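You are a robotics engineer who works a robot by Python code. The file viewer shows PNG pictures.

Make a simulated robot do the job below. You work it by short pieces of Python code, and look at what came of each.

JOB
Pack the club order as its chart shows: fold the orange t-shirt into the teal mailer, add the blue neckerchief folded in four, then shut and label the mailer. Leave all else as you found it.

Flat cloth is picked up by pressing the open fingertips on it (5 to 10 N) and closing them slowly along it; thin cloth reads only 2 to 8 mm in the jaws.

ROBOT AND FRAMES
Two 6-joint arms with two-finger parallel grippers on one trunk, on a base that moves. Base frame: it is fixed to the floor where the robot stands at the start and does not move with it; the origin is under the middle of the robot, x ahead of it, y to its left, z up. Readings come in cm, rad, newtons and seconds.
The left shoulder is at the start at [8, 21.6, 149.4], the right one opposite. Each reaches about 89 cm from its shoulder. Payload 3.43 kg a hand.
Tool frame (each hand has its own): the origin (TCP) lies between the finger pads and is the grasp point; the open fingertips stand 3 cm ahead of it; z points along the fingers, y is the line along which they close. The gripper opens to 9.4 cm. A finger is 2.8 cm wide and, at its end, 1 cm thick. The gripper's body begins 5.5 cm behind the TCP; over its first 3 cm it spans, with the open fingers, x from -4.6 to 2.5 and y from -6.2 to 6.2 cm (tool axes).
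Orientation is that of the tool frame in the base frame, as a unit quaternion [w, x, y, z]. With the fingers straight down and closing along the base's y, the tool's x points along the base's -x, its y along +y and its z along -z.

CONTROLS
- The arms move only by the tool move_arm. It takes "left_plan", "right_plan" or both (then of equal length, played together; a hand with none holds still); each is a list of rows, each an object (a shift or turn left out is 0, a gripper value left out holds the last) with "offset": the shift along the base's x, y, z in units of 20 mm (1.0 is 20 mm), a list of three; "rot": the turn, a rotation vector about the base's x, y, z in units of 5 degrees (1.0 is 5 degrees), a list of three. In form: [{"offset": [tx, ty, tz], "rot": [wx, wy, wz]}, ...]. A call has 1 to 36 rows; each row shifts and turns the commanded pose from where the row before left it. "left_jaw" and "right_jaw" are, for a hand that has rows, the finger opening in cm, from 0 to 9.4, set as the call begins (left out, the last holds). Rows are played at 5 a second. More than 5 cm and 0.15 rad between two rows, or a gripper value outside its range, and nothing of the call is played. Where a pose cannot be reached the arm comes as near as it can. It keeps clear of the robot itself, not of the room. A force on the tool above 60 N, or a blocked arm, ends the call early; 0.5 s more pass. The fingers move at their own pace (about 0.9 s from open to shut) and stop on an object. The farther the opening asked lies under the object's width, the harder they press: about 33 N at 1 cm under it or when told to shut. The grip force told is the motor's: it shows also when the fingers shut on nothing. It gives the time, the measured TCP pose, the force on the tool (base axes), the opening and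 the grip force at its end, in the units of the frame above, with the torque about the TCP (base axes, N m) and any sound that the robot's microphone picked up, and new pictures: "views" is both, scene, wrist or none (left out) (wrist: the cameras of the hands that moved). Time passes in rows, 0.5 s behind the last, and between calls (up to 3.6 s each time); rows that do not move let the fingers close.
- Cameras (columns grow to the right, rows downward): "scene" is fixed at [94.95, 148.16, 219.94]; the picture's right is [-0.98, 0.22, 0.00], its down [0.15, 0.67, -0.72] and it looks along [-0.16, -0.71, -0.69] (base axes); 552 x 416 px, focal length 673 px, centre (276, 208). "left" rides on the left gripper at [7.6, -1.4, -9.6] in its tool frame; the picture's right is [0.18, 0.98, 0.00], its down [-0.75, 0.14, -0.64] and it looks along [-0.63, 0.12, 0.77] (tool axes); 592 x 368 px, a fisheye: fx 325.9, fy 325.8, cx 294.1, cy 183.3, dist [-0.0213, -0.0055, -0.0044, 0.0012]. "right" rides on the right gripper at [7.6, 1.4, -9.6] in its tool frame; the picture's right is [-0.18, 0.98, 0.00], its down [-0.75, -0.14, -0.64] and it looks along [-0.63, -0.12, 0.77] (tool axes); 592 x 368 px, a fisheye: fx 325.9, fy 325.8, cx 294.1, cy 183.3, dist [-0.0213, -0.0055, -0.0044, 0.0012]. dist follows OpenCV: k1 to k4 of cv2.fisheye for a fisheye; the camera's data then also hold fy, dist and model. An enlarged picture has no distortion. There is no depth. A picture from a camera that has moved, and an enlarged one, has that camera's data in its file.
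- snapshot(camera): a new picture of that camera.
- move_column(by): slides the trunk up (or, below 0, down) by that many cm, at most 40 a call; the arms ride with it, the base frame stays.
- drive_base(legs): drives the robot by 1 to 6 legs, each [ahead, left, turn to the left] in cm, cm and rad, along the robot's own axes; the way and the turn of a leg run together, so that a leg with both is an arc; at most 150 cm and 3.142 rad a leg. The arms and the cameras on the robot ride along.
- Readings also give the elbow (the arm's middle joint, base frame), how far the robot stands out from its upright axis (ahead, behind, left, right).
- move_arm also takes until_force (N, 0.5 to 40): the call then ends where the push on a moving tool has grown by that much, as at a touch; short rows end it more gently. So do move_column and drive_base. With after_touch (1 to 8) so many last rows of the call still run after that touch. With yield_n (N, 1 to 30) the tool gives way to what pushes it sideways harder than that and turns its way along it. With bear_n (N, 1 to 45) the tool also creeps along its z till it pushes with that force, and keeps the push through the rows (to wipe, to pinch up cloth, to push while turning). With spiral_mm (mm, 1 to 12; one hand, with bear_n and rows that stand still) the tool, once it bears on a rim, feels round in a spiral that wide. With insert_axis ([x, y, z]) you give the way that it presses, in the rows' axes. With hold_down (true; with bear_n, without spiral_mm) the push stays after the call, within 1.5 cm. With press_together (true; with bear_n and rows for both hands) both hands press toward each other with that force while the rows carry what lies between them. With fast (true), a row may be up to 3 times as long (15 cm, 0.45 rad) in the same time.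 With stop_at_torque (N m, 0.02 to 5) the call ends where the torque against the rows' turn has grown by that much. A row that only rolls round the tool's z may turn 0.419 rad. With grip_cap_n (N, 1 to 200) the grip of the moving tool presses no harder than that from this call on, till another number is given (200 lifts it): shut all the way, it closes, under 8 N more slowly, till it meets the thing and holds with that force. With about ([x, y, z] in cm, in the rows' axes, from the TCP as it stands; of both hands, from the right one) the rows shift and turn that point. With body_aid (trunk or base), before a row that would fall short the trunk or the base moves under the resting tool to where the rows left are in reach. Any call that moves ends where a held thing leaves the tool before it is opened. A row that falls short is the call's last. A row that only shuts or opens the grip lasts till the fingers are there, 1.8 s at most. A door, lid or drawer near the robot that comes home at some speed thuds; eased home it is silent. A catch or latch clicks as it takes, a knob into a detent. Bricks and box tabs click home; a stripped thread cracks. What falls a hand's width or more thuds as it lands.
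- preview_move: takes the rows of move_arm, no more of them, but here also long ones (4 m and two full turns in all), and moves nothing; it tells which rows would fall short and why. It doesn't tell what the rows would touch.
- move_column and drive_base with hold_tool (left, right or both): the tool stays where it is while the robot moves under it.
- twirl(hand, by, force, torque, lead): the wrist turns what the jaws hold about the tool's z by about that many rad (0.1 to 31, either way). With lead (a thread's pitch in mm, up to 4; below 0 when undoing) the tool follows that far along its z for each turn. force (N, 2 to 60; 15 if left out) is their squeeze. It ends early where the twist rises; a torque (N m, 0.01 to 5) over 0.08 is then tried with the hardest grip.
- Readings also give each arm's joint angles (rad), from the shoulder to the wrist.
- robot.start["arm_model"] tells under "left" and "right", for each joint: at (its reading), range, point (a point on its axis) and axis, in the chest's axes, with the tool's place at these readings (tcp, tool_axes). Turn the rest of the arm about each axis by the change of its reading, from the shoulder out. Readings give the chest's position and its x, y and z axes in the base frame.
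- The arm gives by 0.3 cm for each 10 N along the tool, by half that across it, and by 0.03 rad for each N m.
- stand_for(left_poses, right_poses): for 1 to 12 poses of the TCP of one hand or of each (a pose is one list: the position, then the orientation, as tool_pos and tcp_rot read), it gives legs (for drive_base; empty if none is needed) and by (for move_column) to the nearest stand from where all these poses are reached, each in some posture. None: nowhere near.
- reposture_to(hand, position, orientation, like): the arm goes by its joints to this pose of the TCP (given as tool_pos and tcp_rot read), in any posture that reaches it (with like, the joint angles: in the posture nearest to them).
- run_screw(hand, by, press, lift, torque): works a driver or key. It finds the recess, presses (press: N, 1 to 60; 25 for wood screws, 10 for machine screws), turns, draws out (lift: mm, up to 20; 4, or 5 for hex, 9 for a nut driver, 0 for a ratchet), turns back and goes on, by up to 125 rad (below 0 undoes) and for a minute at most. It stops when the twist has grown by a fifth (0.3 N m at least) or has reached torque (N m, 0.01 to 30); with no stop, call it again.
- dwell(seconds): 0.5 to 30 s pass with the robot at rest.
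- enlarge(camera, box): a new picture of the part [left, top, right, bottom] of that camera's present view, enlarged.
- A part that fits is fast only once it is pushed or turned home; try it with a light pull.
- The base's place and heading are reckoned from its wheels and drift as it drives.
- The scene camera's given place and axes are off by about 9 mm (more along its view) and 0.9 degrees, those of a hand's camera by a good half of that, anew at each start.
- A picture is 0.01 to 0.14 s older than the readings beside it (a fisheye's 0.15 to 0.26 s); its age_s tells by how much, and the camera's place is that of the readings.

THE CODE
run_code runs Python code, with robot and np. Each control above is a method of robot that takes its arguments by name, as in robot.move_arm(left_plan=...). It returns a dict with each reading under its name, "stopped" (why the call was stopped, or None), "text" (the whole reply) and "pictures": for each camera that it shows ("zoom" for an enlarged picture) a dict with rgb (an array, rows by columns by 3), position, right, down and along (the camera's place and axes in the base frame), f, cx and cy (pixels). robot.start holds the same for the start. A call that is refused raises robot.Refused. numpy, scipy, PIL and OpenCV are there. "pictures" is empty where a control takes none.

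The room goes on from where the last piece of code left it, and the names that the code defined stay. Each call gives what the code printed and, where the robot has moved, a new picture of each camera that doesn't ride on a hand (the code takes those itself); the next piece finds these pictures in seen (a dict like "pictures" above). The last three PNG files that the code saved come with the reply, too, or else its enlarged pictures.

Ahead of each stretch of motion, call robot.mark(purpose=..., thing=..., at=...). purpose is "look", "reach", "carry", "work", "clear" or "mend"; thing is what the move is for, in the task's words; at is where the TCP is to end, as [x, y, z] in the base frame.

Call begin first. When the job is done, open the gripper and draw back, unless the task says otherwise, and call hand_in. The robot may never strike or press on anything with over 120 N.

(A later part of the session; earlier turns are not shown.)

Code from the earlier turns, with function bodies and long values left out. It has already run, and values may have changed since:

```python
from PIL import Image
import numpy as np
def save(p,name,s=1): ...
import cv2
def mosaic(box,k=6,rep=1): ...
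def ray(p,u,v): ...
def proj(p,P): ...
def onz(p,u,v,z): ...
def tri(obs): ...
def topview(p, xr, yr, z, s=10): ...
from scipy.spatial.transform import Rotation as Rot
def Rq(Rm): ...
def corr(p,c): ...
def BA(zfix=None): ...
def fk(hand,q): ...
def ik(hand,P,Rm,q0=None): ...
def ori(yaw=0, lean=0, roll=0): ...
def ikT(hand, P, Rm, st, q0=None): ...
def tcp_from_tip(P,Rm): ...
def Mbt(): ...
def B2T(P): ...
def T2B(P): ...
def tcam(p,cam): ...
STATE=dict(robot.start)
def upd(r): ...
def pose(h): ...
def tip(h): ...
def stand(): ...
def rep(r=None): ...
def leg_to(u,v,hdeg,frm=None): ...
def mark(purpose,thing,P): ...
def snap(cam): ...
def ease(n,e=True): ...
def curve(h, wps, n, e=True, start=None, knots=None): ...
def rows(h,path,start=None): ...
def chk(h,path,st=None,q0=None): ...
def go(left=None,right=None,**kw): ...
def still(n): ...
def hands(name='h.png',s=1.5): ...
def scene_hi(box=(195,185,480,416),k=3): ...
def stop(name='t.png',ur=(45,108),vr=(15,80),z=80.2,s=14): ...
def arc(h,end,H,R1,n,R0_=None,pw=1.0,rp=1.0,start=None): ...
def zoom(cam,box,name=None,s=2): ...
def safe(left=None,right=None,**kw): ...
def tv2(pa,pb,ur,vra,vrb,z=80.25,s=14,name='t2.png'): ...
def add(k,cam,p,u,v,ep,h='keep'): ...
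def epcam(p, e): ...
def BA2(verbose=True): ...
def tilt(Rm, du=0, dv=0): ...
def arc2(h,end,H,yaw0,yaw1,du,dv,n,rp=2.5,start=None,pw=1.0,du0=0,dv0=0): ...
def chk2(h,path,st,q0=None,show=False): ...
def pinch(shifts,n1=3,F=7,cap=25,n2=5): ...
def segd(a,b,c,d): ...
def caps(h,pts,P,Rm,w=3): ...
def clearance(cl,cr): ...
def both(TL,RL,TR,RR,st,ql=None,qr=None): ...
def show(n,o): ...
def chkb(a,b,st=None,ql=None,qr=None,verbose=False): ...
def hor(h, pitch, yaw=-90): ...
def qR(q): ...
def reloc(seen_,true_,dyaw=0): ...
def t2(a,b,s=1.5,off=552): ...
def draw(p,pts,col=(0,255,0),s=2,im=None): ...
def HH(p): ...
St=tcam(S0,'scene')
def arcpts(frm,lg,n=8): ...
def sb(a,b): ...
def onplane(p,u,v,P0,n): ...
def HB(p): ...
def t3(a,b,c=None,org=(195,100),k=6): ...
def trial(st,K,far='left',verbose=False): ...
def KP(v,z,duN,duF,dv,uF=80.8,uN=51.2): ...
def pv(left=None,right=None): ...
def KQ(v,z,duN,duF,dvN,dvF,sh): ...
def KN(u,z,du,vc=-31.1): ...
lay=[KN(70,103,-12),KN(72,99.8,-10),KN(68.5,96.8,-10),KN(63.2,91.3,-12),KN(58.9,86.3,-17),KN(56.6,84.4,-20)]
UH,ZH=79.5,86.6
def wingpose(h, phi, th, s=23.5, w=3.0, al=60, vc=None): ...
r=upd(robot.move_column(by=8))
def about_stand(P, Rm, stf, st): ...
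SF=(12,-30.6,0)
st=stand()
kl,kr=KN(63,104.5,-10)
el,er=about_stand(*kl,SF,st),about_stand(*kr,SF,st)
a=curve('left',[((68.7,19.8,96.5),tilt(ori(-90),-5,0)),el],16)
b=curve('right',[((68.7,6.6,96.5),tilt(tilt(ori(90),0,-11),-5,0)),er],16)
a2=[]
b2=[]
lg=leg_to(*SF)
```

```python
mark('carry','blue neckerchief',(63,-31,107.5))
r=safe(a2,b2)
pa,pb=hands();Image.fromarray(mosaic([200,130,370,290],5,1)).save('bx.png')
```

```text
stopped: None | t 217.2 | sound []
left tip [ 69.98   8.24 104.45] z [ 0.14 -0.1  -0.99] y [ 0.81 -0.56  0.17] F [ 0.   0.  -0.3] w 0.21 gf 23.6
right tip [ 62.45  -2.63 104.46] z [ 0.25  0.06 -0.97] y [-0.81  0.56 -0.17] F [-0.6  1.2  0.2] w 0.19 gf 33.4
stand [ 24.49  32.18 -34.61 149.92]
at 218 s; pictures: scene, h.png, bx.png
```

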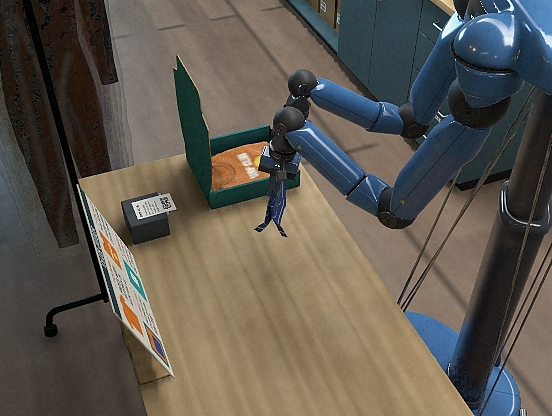

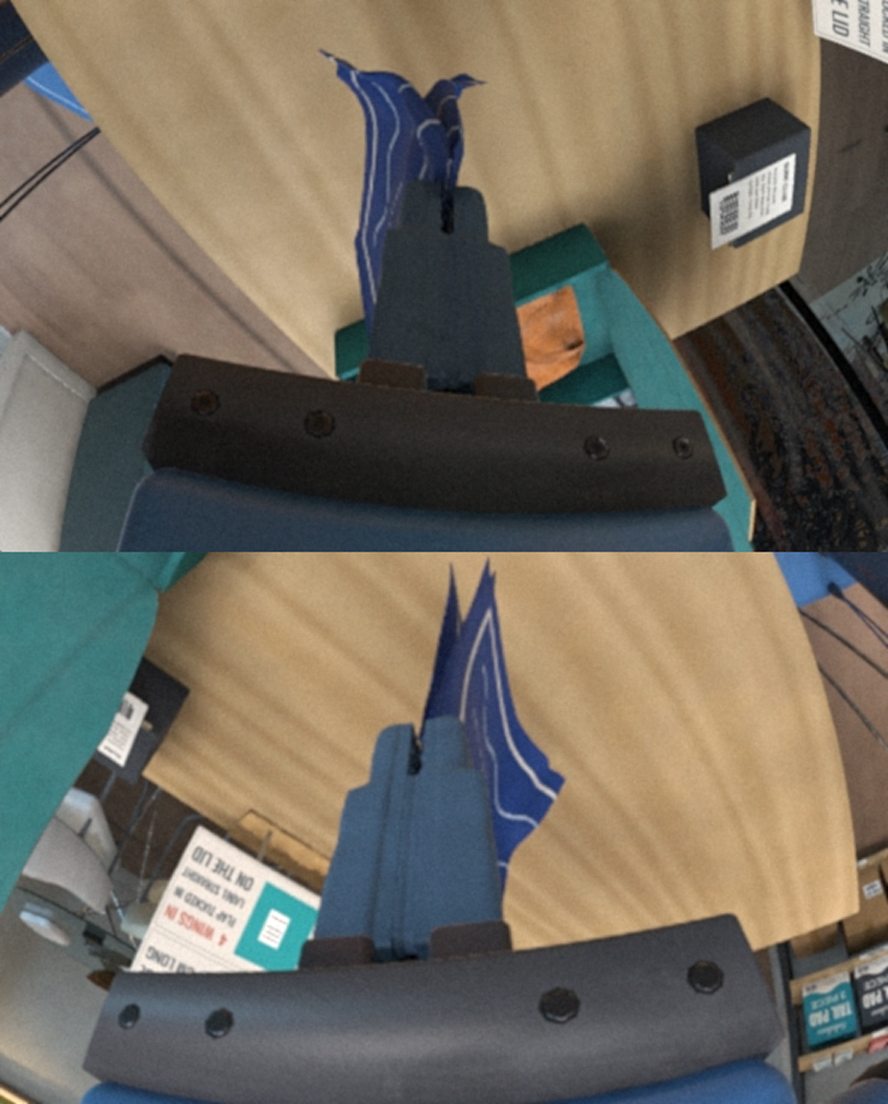

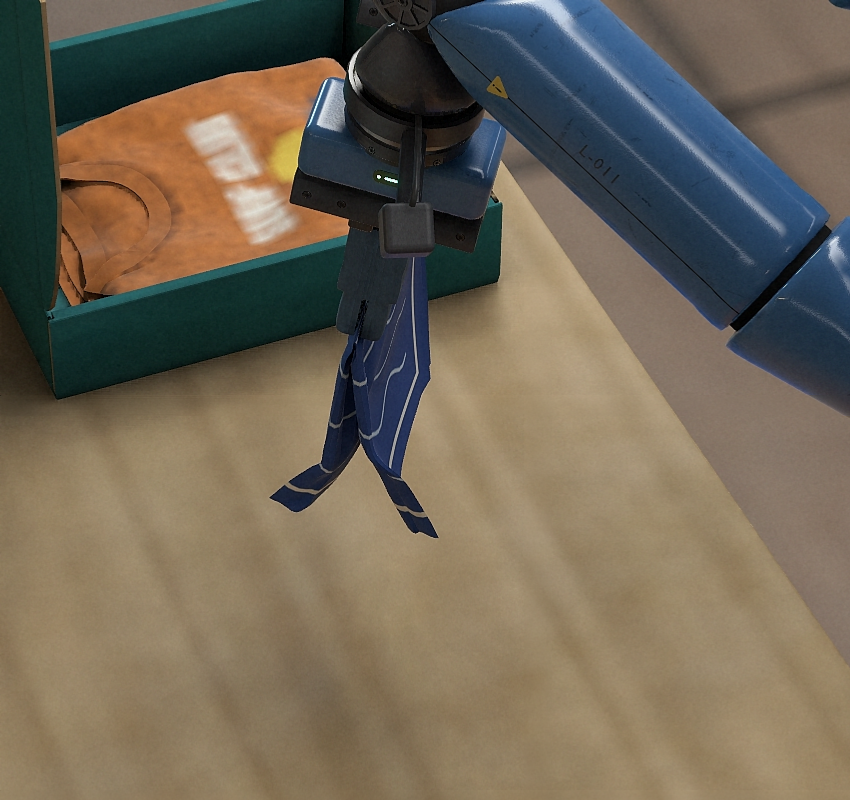

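```python
r=upd(robot.drive_base(legs=[leg_to(*SF)]));rep(r)
pa,pb=hands();Image.fromarray(mosaic([165,45,335,220],6,1)).save('bx.png')
tv2(pa,pb,(42,90),(-52,-8),(-52,-8),86.6,13)
```

```text
stopped: None | t 222.0 | sound []
left tip [ 62.57 -24.2  104.46] z [ 0.17 -0.   -0.99] y [0.99 0.01 0.17] F [ 0.  -0.3 -0.6] w 0.21 gf 23.4
right tip [ 62.63 -37.43 104.5 ] z [ 0.17  0.19 -0.97] y [-0.99 -0.01 -0.17] F [-1.2 -0.8 -0.1] w 0.19 gf 32.8
stand [ 11.45 -30.74   0.17 149.92]
at 222 s; pictures: scene, h.png, bx.png, t2.png
```

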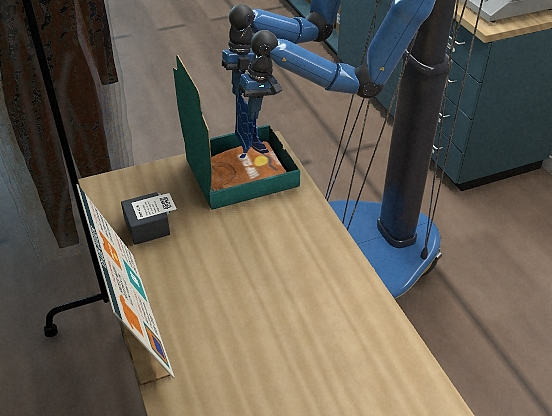

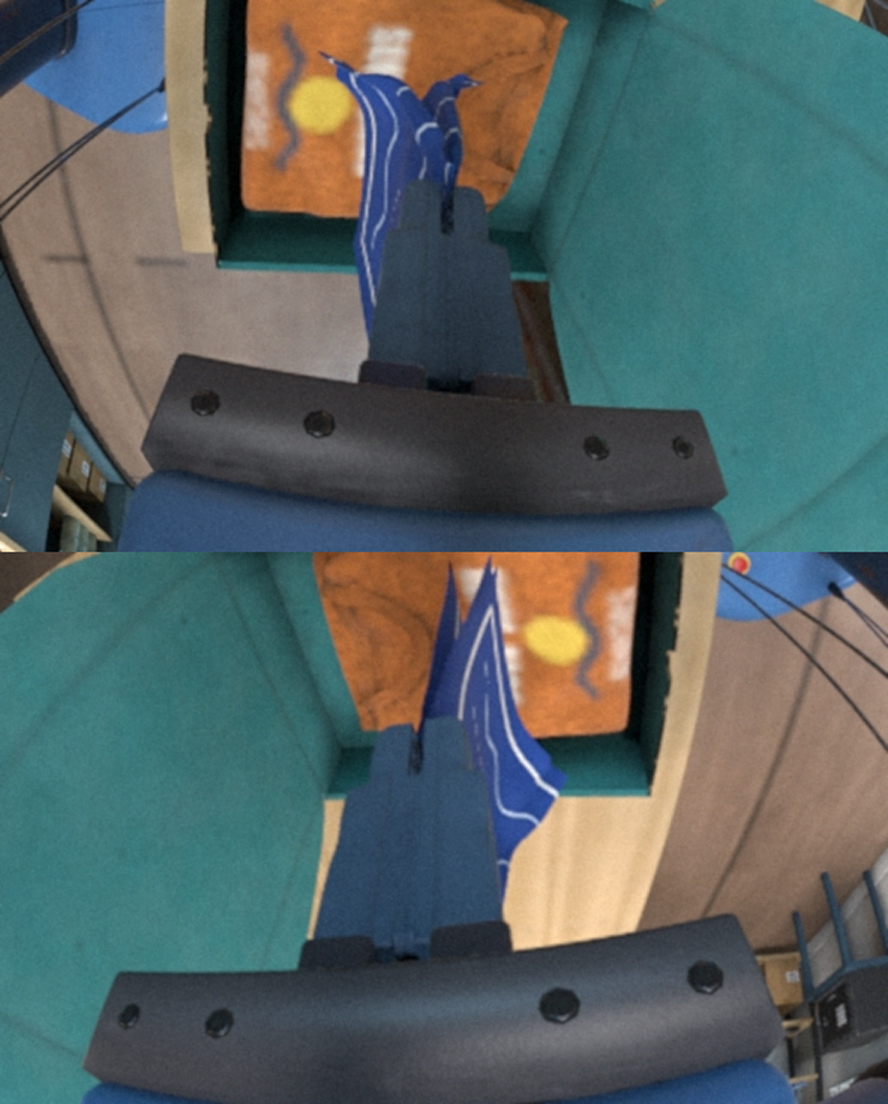

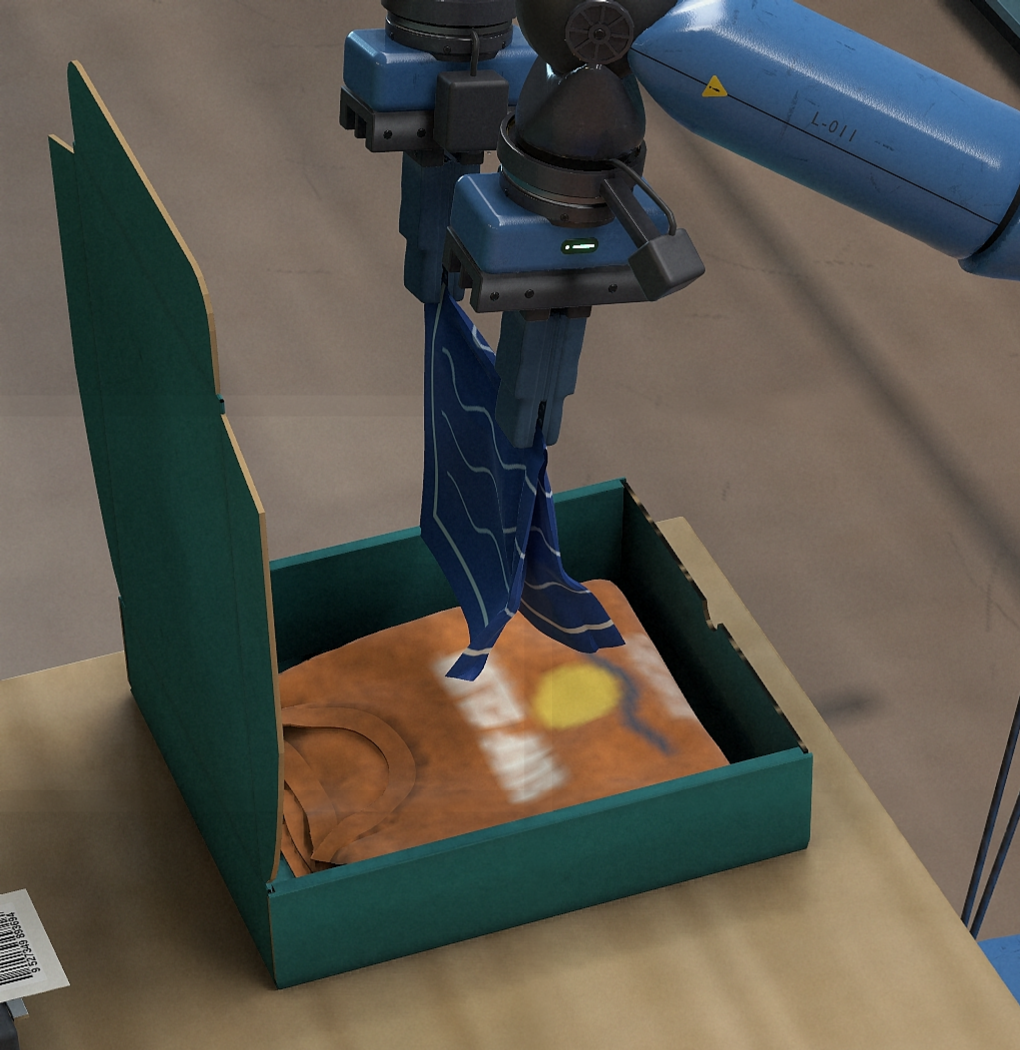

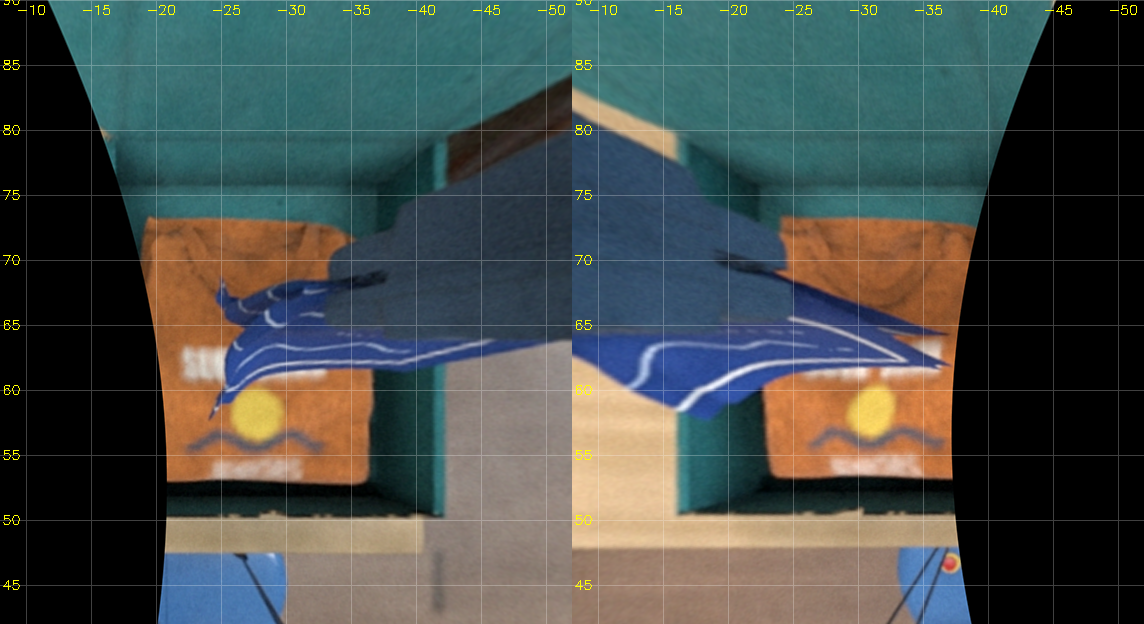

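```python
reloc((50.3,-29.1),(50.25,-30.6),0);rep()
A,B=tcam(pa,'left'),tcam(pb,'right')
print(onz(St,0,0,80) if False else '')
W=[KN(52,103.8,-22),KN(44.5,101.5,-32),KN(44.5,97,-30),KN(50,94.3,-20),KN(57,91.3,-8),KN(62.5,88.5,2),KN(66.2,86.2,8),KN(68.6,84.5,10)]
a=curve('left',[w[0] for w in W],30);b=curve('right',[w[1] for w in W],30)
chkb(a,b);chk('left',a);print(pv(a,b)[:300])
for i,x in enumerate(a):print(i,x[0].round(1))
```

```text
left tip [ 62.52 -25.7  104.46] z [ 0.17 -0.   -0.99] y [0.99 0.01 0.17] F [ 0.  -0.3 -0.6] w 0.21 gf 23.4
right tip [ 62.58 -38.93 104.5 ] z [ 0.17  0.19 -0.97] y [-0.99 -0.01 -0.17] F [-1.2 -0.8 -0.1] w 0.19 gf 32.8
stand [ 11.4  -32.24   0.17 149.92]

errL 0.81 errR 0.60 mL 0.10 mR 0.16 clear 4.9 motor motor elbz 114
left n 30 maxerr 0.81 minmargin 0.10 min elbow z 114 maxstep 2.7 cm 0.060 rad
left hand would fall short: row 30 (row 30: the arm is stretched; short by 0.9 cm and 0.017 rad; the last pose is in reach with the trunk moved by -15.0 cm; with body_aid the robot looks for a place from which the rows are in reach)
right hand would fall short: row 30 (row 30: the arm is stretched; 
0 [ 61.8 -25.6 104.5]
1 [ 60.9 -25.4 104.4]
2 [ 59.8 -25.2 104.4]
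3 [ 58.5 -25.  104.4]
4 [ 57.  -24.8 104.3]
5 [ 55.5 -24.7 104.1]
6 [ 53.8 -24.5 104. ]
7 [ 52.  -24.5 103.8]
8 [ 49.8 -24.5 103.5]
9 [ 47.3 -24.5 103. ]
10 [ 45.2 -24.5 102.3]
11 [ 44.5 -24.5 101.3]
12 [ 44.5 -24.5  98.7]
13 [ 44.6 -24.5  96.6]
14 [ 46.2 -24.5  95.6]
15 [ 48.6 -24.5  94.8]
16 [ 50.7 -24.5  94. ]
17 [ 52.7 -24.5  93.2]
18 [ 54.5 -24.5  92.4]
19 [ 56.4 -24.5  91.6]
20 [ 58.1 -24.5  90.8]
21 [ 59.7 -24.5  90. ]
22 [ 61.2 -24.5  89.2]
23 [ 62.7 -24.5  88.4]
24 [ 64.  -24.5  87.6]
25 [ 65.1 -24.5  86.9]
26 [ 66.2 -24.5  86.2]
27 [ 67.2 -24.5  85.5]
28 [ 68.  -24.5  85. ]
29 [ 68.6 -24.5  84.5]
at 222 s; pictures: scene
```

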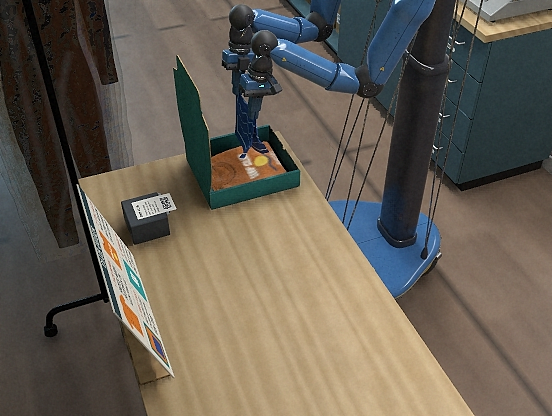

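```python
W1=[KN(45,103.2,-31)]
a1=curve('left',[w[0] for w in W1],10);b1=curve('right',[w[1] for w in W1],10)
o=chkb(a1,b1)
st2=stand()[:3]+(stand()[3]-7,)
s0=KN(45,96.2,-31)
W=[KN(50,94.3,-20),KN(57,91.3,-8),KN(62.5,88.5,2),KN(66.2,86.2,8),KN(68.6,84.5,10)]
a=curve('left',[w[0] for w in W],17,start=s0[0]);b=curve('right',[w[1] for w in W],17,start=s0[1])
o=chkb(a,b,st2,o['ql'],o['qr'])
ql,qr=o['ql'],o['qr']
for w in [KN(71.5,85,2),KN(70,90,0)]:
    o=both(*w[0],*w[1],st2,ql,qr);show('rel',o)
for al in(50,40,30):
  for phi,th in((0,0),(45,0),(95,0),(110,0),(95,25),(95,45)):
    (TL,RL_),(TR,RR_)=wingpose('left',phi,th,al=al),wingpose('right',phi,th,al=al)
    o=both(TL,RL_,TR,RR_,st2,ql,qr);ql,qr=o['ql'],o['qr'];show((al,phi,th),o)
Image.fromarray(cv2.resize(pa['rgb'],None,fx=2,fy=2)).save('z.png')
```

```text
errL 0.00 errR 0.00 mL 0.11 mR 0.16 clear 4.9 motor motor elbz 114
errL 0.00 errR 0.00 mL 0.20 mR 0.20 clear 4.9 motor motor elbz 107
rel L e0.0 m0.50 [-0.26  0.6   0.88  0.01 -1.51 -1.32] R e0.0 m0.53 [-0.21  0.58  0.91  0.2  -1.48 -1.37] clear 4.9 motor motor
rel L e0.0 m0.30 [-0.27  0.5   1.21 -0.   -1.71 -1.3 ] R e0.0 m0.35 [-0.22  0.48  1.23  0.19 -1.66 -1.32] clear 4.9 motor motor
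(50, 0, 0) L e0.0 m0.09 [ 0.16  0.85  1.03  0.74 -1.91 -1.49] R e0.0 m0.11 [ 0.12  0.83  1.07  0.74 -1.9  -1.44] clear 26.2 fing fing
(50, 45, 0) L e0.0 m0.31 [ 0.1   0.47  1.73  0.53 -1.69 -0.68] R e0.0 m0.33 [ 0.04  0.46  1.74  0.49 -1.67 -0.63] clear 23.9 fing fing
(50, 95, 0) L e0.0 m0.41 [-0.23  0.37  1.9  -0.2  -1.6   0.24] R e0.0 m0.41 [-0.29  0.39  1.87 -0.24 -1.6   0.29] clear 8.5 body body
(50, 110, 0) L e0.0 m0.36 [-0.32  0.42  1.81 -0.41 -1.65  0.51] R e0.0 m0.35 [-0.38  0.44  1.78 -0.45 -1.65  0.56] clear 1.7 fore fore
(50, 95, 25) L e0.0 m0.39 [-0.35 -0.17  2.17 -0.46 -0.96  0.5 ] R e0.0 m0.42 [-0.45 -0.14  2.14 -0.56 -1.01  0.6 ] clear 8.5 body body
(50, 95, 45) L e0.0 m0.63 [-0.49 -0.41  1.94 -1.47 -0.55  1.57] R e0.0 m0.66 [-0.61 -0.37  1.91 -1.46 -0.67  1.57] clear 8.5 body body
(40, 0, 0) L e0.0 m0.14 [ 0.21  0.85  0.93 -2.24  1.87  1.61] R e0.0 m0.16 [ 0.17  0.83  0.99 -2.24  1.85  1.66] clear 26.6 fing fing
(40, 45, 0) L e0.0 m0.38 [ 0.15  0.39  1.76 -2.48  1.54  2.4 ] R e0.0 m0.35 [ 0.08  0.38  1.78 -2.52  1.51  2.45] clear 24.2 fing fing
(40, 95, 0) L e7.8 m0.00 [-0.02  0.21  1.97 -2.86  1.26  3.  ] R e8.7 m0.00 [-0.06  0.21  1.95 -2.86  1.24  3.  ] clear 8.3 body body
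(40, 110, 0) L e12.9 m0.00 [-0.01  0.18  1.95 -2.86  1.16  3.  ] R e13.8 m0.00 [-0.06  0.19  1.93 -2.86  1.13  3.  ] clear 2.6 body body
(40, 95, 25) L e6.0 m0.00 [-0.09 -0.28  2.09 -2.86  0.46  2.97] R e7.2 m0.00 [-0.14 -0.27  2.07 -2.86  0.44  2.98] clear 8.3 body body
(40, 95, 45) L e0.0 m0.77 [-0.5  -0.38  1.79 -1.96 -0.62  2.05] R e0.0 m0.80 [-0.62 -0.34  1.76 -1.87 -0.73  1.96] clear 8.3 body body
(30, 0, 0) L e0.0 m0.17 [ 0.25  0.87  0.79 -2.09  1.83  1.53] R e0.0 m0.20 [ 0.2   0.83  0.87 -2.08  1.81  1.59] clear 26.9 fing fing
(30, 45, 0) L e0.0 m0.54 [ 0.19  0.32  1.76 -2.32  1.39  2.31] R e0.0 m0.50 [ 0.13  0.3   1.78 -2.37  1.35  2.36] clear 24.4 fing fing
(30, 95, 0) L e7.3 m0.00 [-0.03  0.11  1.98 -2.86  1.    3.  ] R e8.2 m0.00 [-0.08  0.12  1.96 -2.86  0.98  3.  ] clear 8.1 body body
(30, 110, 0) L e12.3 m0.00 [-0.03  0.09  1.95 -2.86  0.89  3.  ] R e13.3 m0.00 [-0.08  0.1   1.93 -2.86  0.87  3.  ] clear 1.9 body body
(30, 95, 25) L e5.4 m0.00 [-0.13 -0.3   1.98 -2.86  0.14  2.92] R e6.6 m0.00 [-0.18 -0.29  1.96 -2.86  0.12  2.92] clear 8.1 body body
(30, 95, 45) L e0.0 m0.56 [-0.49 -0.33  1.62 -2.31 -0.78  2.38] R e0.0 m0.67 [-0.61 -0.29  1.59 -2.2  -0.87  2.26] clear 8.1 body body
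at 222 s; pictures: z.png
```

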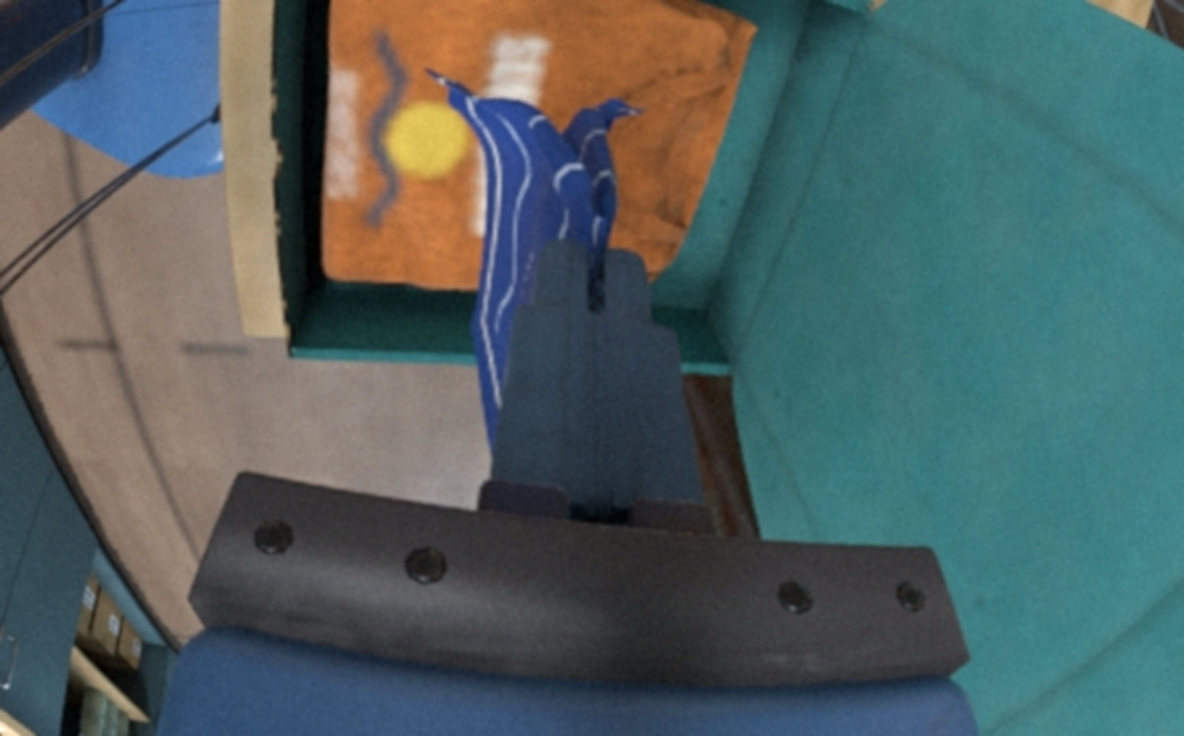

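```python
W1=[KN(43.5,103.2,-32)]
a1=curve('left',[w[0] for w in W1],11);b1=curve('right',[w[1] for w in W1],11)
o=chkb(a1,b1)
mark('carry','blue neckerchief',(69,-31,87.5))
r=safe(a1,b1)
r=upd(robot.move_column(by=-7));rep(r)
pa,pb=hands();Image.fromarray(mosaic([200,100,340,220],6,1)).save('bx.png')
```

```text
errL 0.00 errR 0.00 mL 0.11 mR 0.16 clear 4.9 motor motor elbz 114
stopped: None | t 225.6 | sound []
left tip [ 43.53 -24.55 103.17] z [ 0.53  0.   -0.85] y [0.85 0.   0.53] F [ 0.3  0.8 -0.1] w 0.21 gf 23.4
right tip [ 43.47 -37.75 103.14] z [ 0.52  0.2  -0.83] y [-0.85 -0.   -0.53] F [-1.5 -0.5  0.6] w 0.19 gf 32.5
stand [ 11.4  -32.28   0.17 149.92]
stopped: None | t 227.1 | sound []
left tip [ 43.57 -24.54  96.25] z [ 0.53  0.   -0.85] y [0.85 0.   0.53] F [-0.4 -0.7 -0.5] w 0.21 gf 23.4
right tip [ 43.46 -37.76  96.22] z [ 0.52  0.2  -0.83] y [-0.85 -0.   -0.53] F [-1.5 -0.1 -0.6] w 0.19 gf 33.3
stand [ 11.41 -32.28   0.17 142.93]
at 228 s; pictures: scene, h.png, bx.png
```

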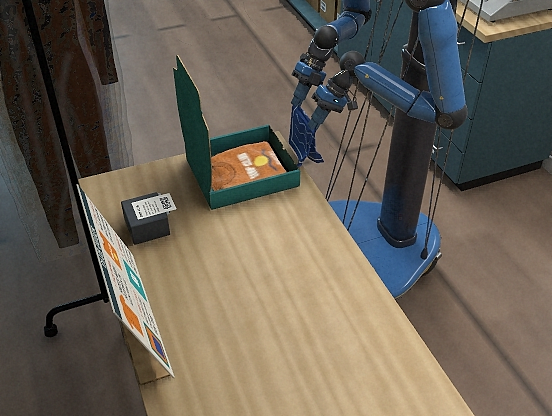

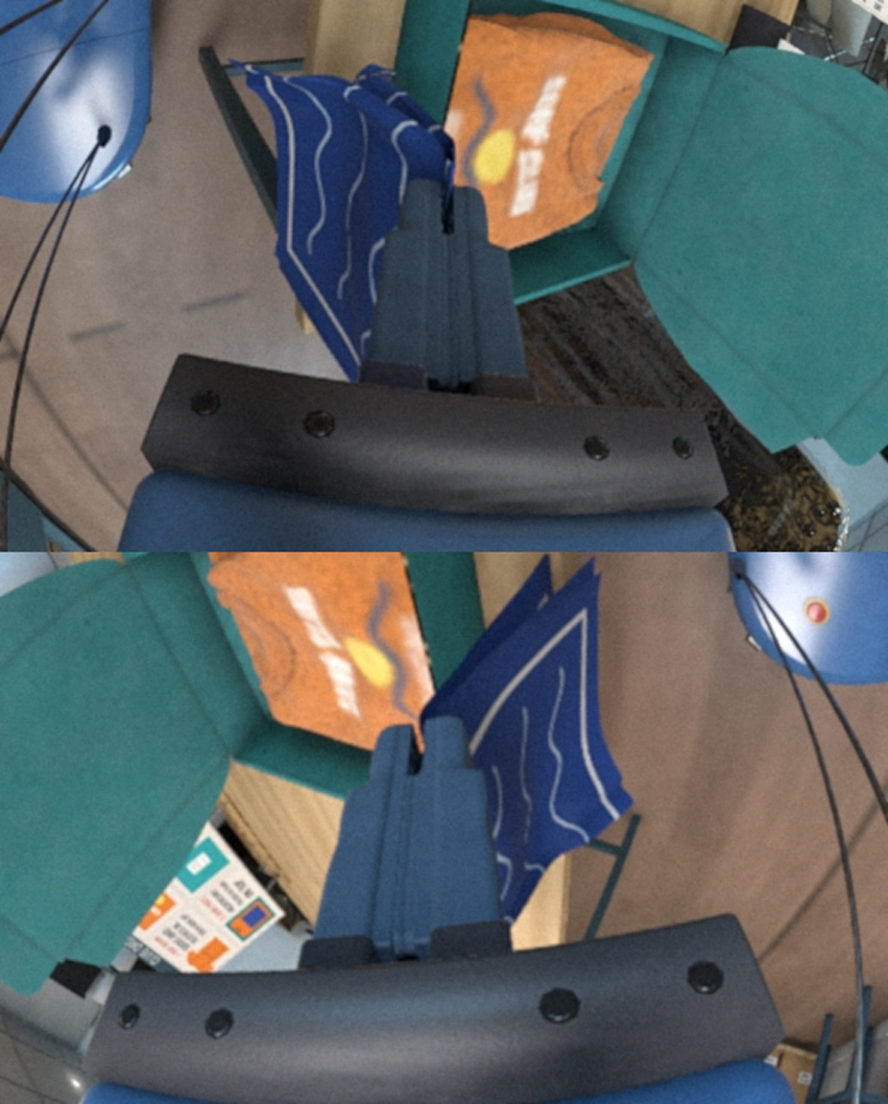

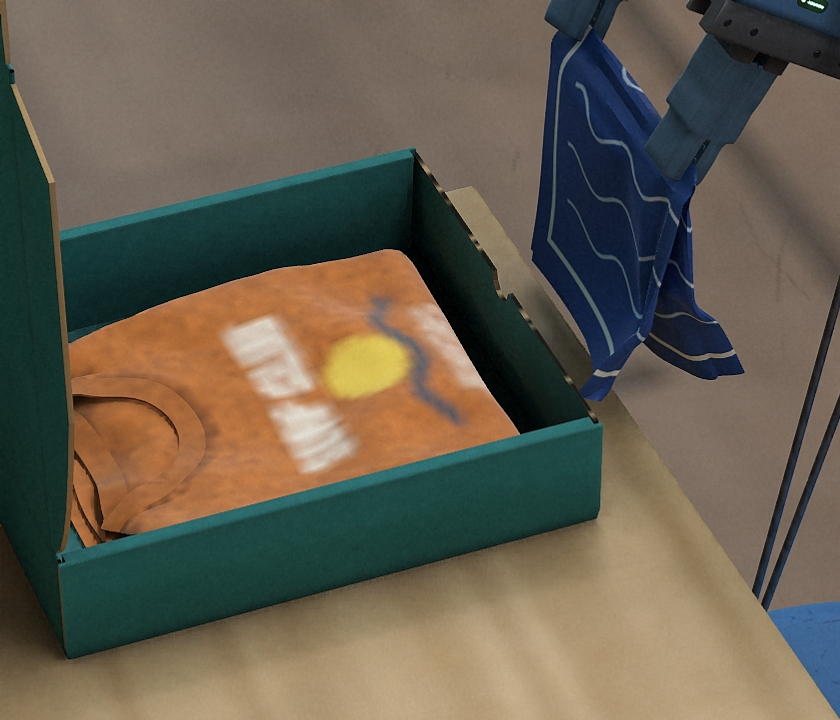

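```python
LA,LB=tcam(pa,'left'),tcam(pb,'right')
W=[KN(50,94.3,-20),KN(57,91.3,-8),KN(62.5,88.5,2),KN(66.2,86.2,8),KN(68.6,84.5,10)]
a=curve('left',[w[0] for w in W],20);b=curve('right',[w[1] for w in W],20)
chkb(a,b)
r=safe(a,b)
pa,pb=hands();Image.fromarray(mosaic([190,100,320,220],6,1)).save('bx.png')
tv2(pa,pb,(46,82),(-46,-15),(-46,-15),83.7,18)
```

```text
errL 0.00 errR 0.00 mL 0.20 mR 0.17 clear 4.9 motor motor elbz 107
stopped: None | t 233.7 | sound []
left tip [ 68.5  -24.57  84.44] z [-0.17 -0.01 -0.98] y [ 0.98 -0.   -0.17] F [-0.8  0.2  0. ] w 0.21 gf 23.3
right tip [ 68.58 -37.71  84.49] z [-0.16  0.19 -0.97] y [-0.99 -0.    0.17] F [-2.4  0.4  0.8] w 0.19 gf 32.9
stand [ 11.41 -32.28   0.17 142.93]
at 234 s; pictures: scene, h.png, bx.png, t2.png
```

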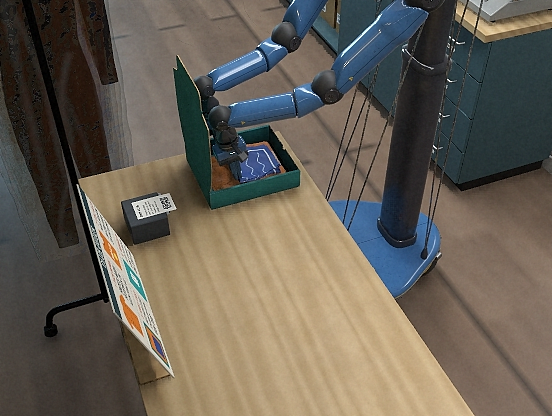

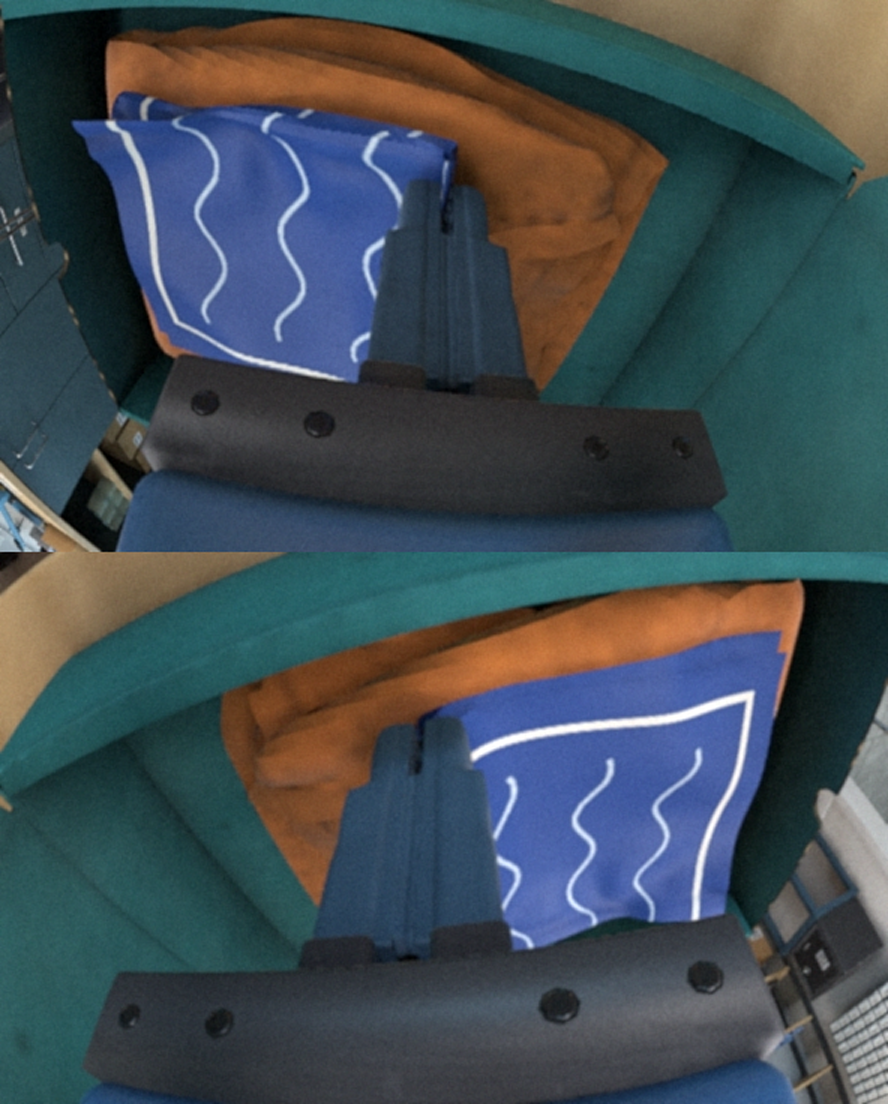

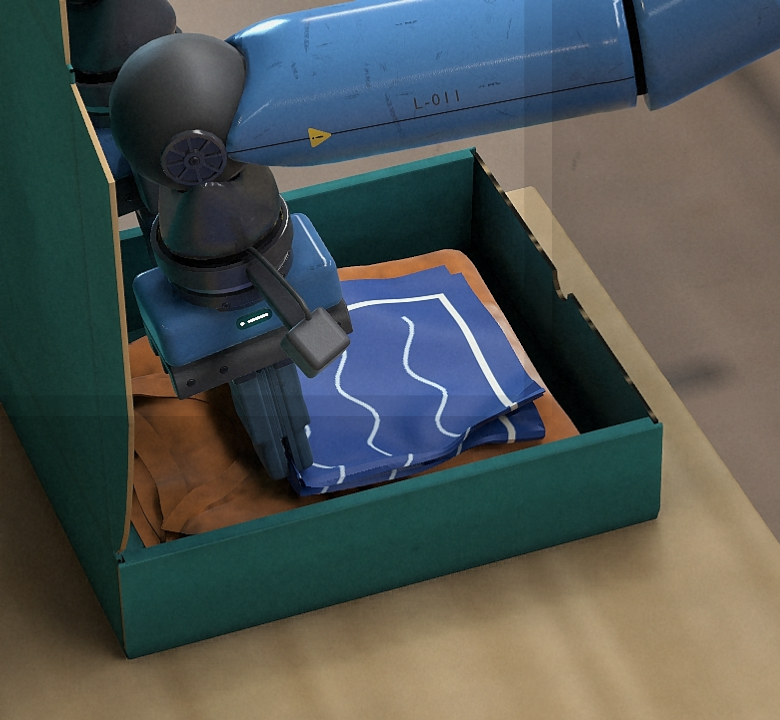

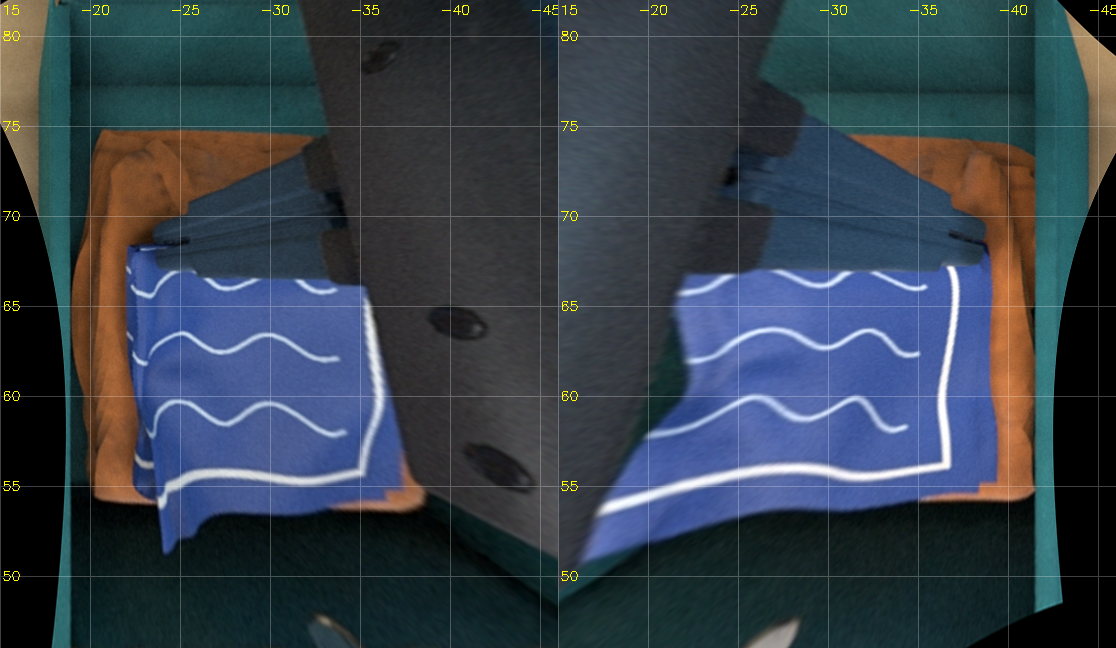

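```python
from PIL import ImageDraw
def planeview(p,O,ex,ey,xr,yr,s=14,step=5):
    xs=np.arange(xr[0],xr[1],(1 if xr[1]>xr[0] else -1)/s);ys=np.arange(yr[1],yr[0],-1/s)
    X,Y=np.meshgrid(xs,ys);P=np.array(O,float)+X[...,None]*np.array(ex,float)+Y[...,None]*np.array(ey,float)
    uv=np.array(proj(p,P.reshape(-1,3)));uv=uv.reshape(-1,2) if uv.shape[-1]==2 else uv.T
    uv=uv.reshape(X.shape+(2,)).astype(np.float32)
    im=Image.fromarray(cv2.remap(p['rgb'],uv[...,0],uv[...,1],cv2.INTER_CUBIC));d=ImageDraw.Draw(im,'RGBA')
    for x in range(int(np.ceil(min(xr)/step))*step,int(max(xr))+1,step):
        c=abs(x-xr[0])*s;d.line([(c,0),(c,im.size[1])],fill=(255,255,255,70));d.text((c+2,2),str(x),fill=(255,255,0))
    for y in range(int(np.ceil(yr[0]/step))*step,int(yr[1])+1,step):
        c=(yr[1]-y)*s;d.line([(0,c),(im.size[0],c)],fill=(255,255,255,70));d.text((2,c+2),str(y),fill=(255,255,0))
    return np.array(im)
i1=planeview(LA,(79.4,0,0),(0,1,0),(0,0,1),(-8,-53),(80,124),13)
i2=planeview(LB,(79.4,0,0),(0,1,0),(0,0,1),(-8,-53),(80,124),13)
Image.fromarray(np.hstack([i1,i2])).save('t.png')
```

```text
at 234 s; pictures: t.png
```

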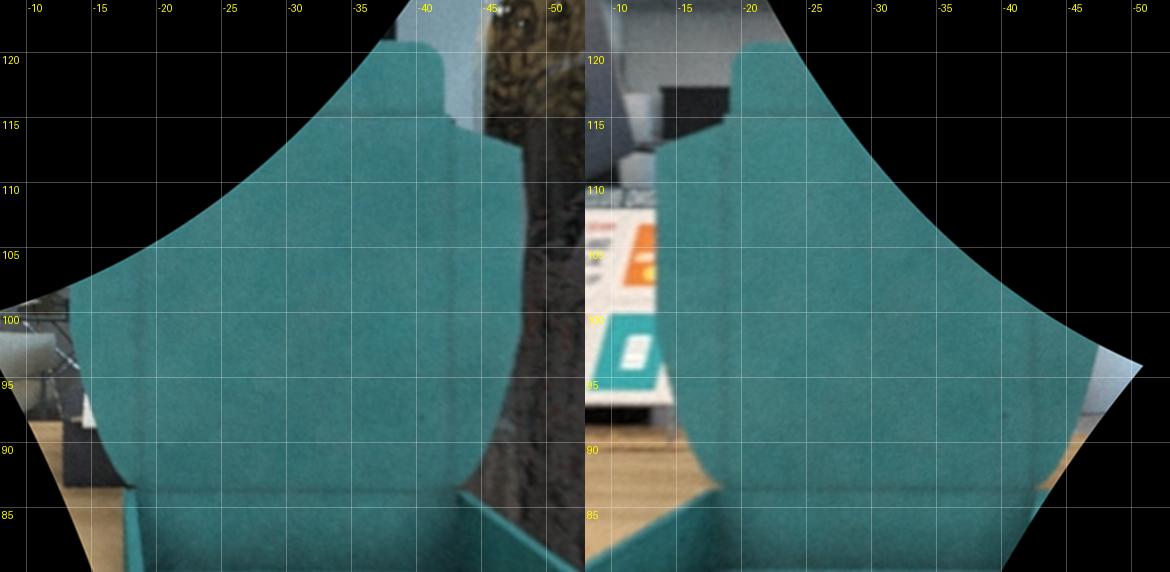

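```python
W=[KN(69.0,84.5,8),KN(70.9,84.65,3),KN(71.9,85.4,-1),KN(70.5,90,-5)]
a=curve('left',[w[0] for w in W],10,knots=[0.2,0.5,0.72,1],e=False);b=curve('right',[w[1] for w in W],10,knots=[0.2,0.5,0.72,1],e=False)
eL=((67,-18,104),ori(-80,22));eR=((67,-43.3,104),ori(80,22))
a+=curve('left',[eL],7,start=a[-1],e=False);b+=curve('right',[eR],7,start=b[-1],e=False)
chkb(a,b);chk('left',a);chk('right',b)
mark('clear','blue neckerchief',(67,-18,107))
r=safe(a,b,left_jaw=4.0,right_jaw=4.0)
pa,pb=hands();Image.fromarray(mosaic([190,100,320,220],6,1)).save('bx.png')
tv2(pa,pb,(46,82),(-46,-15),(-46,-15),83.7,18)
```

```text
errL 1.13 errR 0.67 mL 0.00 mR 0.00 clear 4.9 motor motor elbz 111
left n 17 maxerr 1.13 minmargin 0.00 min elbow z 111 maxstep 2.4 cm 0.060 rad
right n 17 maxerr 0.67 minmargin 0.00 min elbow z 111 maxstep 2.4 cm 0.038 rad
Traceback (most recent call last):
  File "code102", line 7, in <module>
    r=safe(a,b,left_jaw=4.0,right_jaw=4.0)
  File "code23", line 8, in safe
    raise RuntimeError(pv['text'])
RuntimeError: left hand would fall short: row 17 (row 17: joint 5 at its end (1 is at the shoulder); short by 2.4 cm and 0.052 rad; the last pose is in reach with the trunk moved by 5.0 cm; with body_aid the robot looks for a place from which the rows are in reach)
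right hand would fall short: row 17 (row 17: joint 5 at its end (1 is at the shoulder); short by 1.3 cm and 0.017 rad; the last pose is in reach with the trunk moved by 5.0 cm; with body_aid the robot looks for a place from which the rows are in reach)
at 234 s; pictures: scene
```

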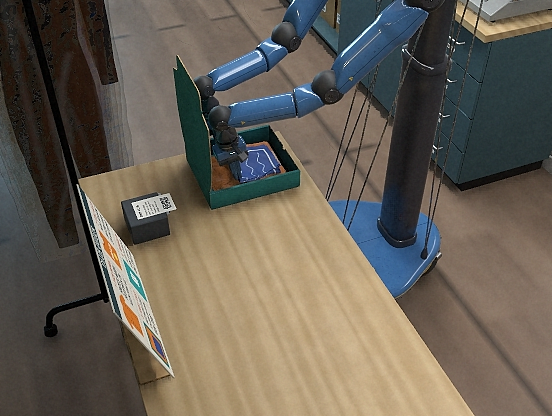

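```python
def wp(h,phi,th,s=23.0,w=2.6,al=50,back=0,side=0):
    P,Rm=wingpose(h,phi,th,s,w,al);sg=1 if h=='left' else -1
    return P-back*Rm[:,2]+np.array([0,sg*side,0]),Rm
def mir(P,Rm,vc=-30.65):
    M=np.diag([1,-1,1.]);return np.array([P[0],2*vc-P[1],P[2]]),M@Rm@np.diag([1,-1,1.])
for dz in(0,7):
  st2=stand()[:3]+(stand()[3]+dz,);ql=STATE['left_joint angles'];qr=STATE['right_joint angles']
  for nm,L in [('a',((68,-20,99),ori(-70,25))),('b',((70,-13,107),ori(-70,38))),('c',wp('left',10,0,side=5.5)),('d',wp('left',0,0,side=5.5)),('e',wp('left',0,0)),('f',wp('left',0,0,s=20,side=5.5)),('g',wp('left',0,0,s=20))]:
    o=both(*L,*mir(*L),st2,ql,qr);show((dz,nm),o)
```

```text
(0, 'a') L e0.0 m0.17 [-0.    0.33  1.7   0.42 -1.84 -1.07] R e0.0 m0.19 [-0.07  0.32  1.7   0.41 -1.81 -1.01] clear 16.9 fing fing
(0, 'b') L e0.0 m0.06 [ 0.24  0.43  1.71  0.72 -1.95 -1.12] R e0.0 m0.08 [ 0.18  0.41  1.75  0.7  -1.92 -1.07] clear 31.1 upper upper
(0, 'c') L e0.0 m0.11 [ 0.25  0.78  1.16  0.74 -1.9  -1.39] R e0.0 m0.12 [ 0.21  0.75  1.21  0.74 -1.88 -1.33] clear 31.1 upper upper
(0, 'd') L e0.0 m0.08 [ 0.24  0.89  0.95  0.73 -1.93 -1.59] R e0.0 m0.09 [ 0.2   0.85  1.01  0.74 -1.92 -1.53] clear 31.1 upper upper
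(0, 'e') L e0.0 m0.10 [ 0.16  0.84  1.03  0.74 -1.9  -1.49] R e0.0 m0.12 [ 0.11  0.82  1.07  0.74 -1.88 -1.44] clear 25.4 fing fing
(0, 'f') L e0.0 m0.14 [ 0.24  0.87  0.88  0.71 -1.87 -1.64] R e0.0 m0.15 [ 0.2   0.84  0.95  0.72 -1.86 -1.58] clear 31.1 upper upper
(0, 'g') L e0.0 m0.16 [ 0.16  0.83  0.97  0.72 -1.84 -1.55] R e0.0 m0.18 [ 0.11  0.81  1.01  0.72 -1.83 -1.49] clear 25.4 fing fing
(7, 'a') L e0.0 m0.36 [-0.    0.28  1.54  0.41 -1.65 -1.15] R e0.0 m0.38 [-0.07  0.28  1.54  0.4  -1.63 -1.09] clear 16.9 fing fing
(7, 'b') L e0.0 m0.21 [ 0.24  0.36  1.59  0.68 -1.8  -1.25] R e0.0 m0.24 [ 0.18  0.34  1.62  0.67 -1.77 -1.2 ] clear 31.1 upper upper
(7, 'c') L e0.0 m0.25 [ 0.25  0.74  1.01  0.71 -1.76 -1.52] R e0.0 m0.26 [ 0.21  0.71  1.07  0.71 -1.75 -1.46] clear 31.1 upper upper
(7, 'd') L e0.0 m0.23 [ 0.24  0.87  0.75  0.69 -1.77 -1.73] R e0.0 m0.24 [ 0.2   0.83  0.83  0.7  -1.77 -1.66] clear 31.1 upper upper
(7, 'e') L e0.0 m0.25 [ 0.16  0.82  0.86  0.7  -1.76 -1.62] R e0.0 m0.27 [ 0.11  0.79  0.91  0.71 -1.74 -1.57] clear 25.4 fing fing
(7, 'f') L e0.0 m0.32 [ 0.24  0.89  0.62  0.68 -1.68 -1.8 ] R e0.0 m0.32 [ 0.2   0.84  0.72  0.69 -1.69 -1.73] clear 31.1 upper upper
(7, 'g') L e0.0 m0.33 [ 0.16  0.83  0.75  0.69 -1.68 -1.69] R e0.0 m0.34 [ 0.11  0.8   0.8   0.7  -1.66 -1.63] clear 25.4 fing fing
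at 234 s; pictures: none, as the robot has not moved
```

```python
W=[KN(69.0,84.5,8),KN(70.9,84.65,3),KN(71.9,85.4,-1),KN(70.5,90,-5)]
a=curve('left',[w[0] for w in W],10,knots=[0.2,0.5,0.72,1],e=False);b=curve('right',[w[1] for w in W],10,knots=[0.2,0.5,0.72,1],e=False)
WL=[((68,-20,97),ori(-72,22)),((70,-11.8,104),ori(-72,38)),wp('left',5,0,s=22,side=5.6)]
a+=curve('left',WL,15,start=a[-1],e=False);b+=curve('right',[mir(*w) for w in WL],15,start=b[-1],e=False)
chkb(a,b);chk('left',a);chk('right',b)
mark('reach','wings of the teal mailer',(79.4,-14,111))
r=safe(a,b,left_jaw=4.0,right_jaw=4.0)
pa,pb=hands();Image.fromarray(mosaic([165,45,335,220],6,1)).save('bx.png')
```

```text
errL 0.00 errR 0.00 mL 0.06 mR 0.08 clear 4.9 motor motor elbz 110
left n 25 maxerr 0.00 minmargin 0.06 min elbow z 110 maxstep 2.8 cm 0.097 rad
right n 25 maxerr 0.00 minmargin 0.08 min elbow z 110 maxstep 2.7 cm 0.079 rad
stopped: None | t 239.8 | sound []
left tip [ 79.45 -10.35 108.55] z [ 0.06 -0.63 -0.77] y [1.   0.09 0.  ] F [-1.5 -1.5 -0.9] w 4.02 gf 0.1
right tip [ 79.32 -50.78 108.51] z [ 0.05  0.64 -0.77] y [-1.    0.09  0.01] F [-1.4 -0.6 -0.4] w 3.98 gf 0.0
stand [ 11.41 -32.28   0.17 142.93]
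at 240 s; pictures: scene, h.png, bx.png
```

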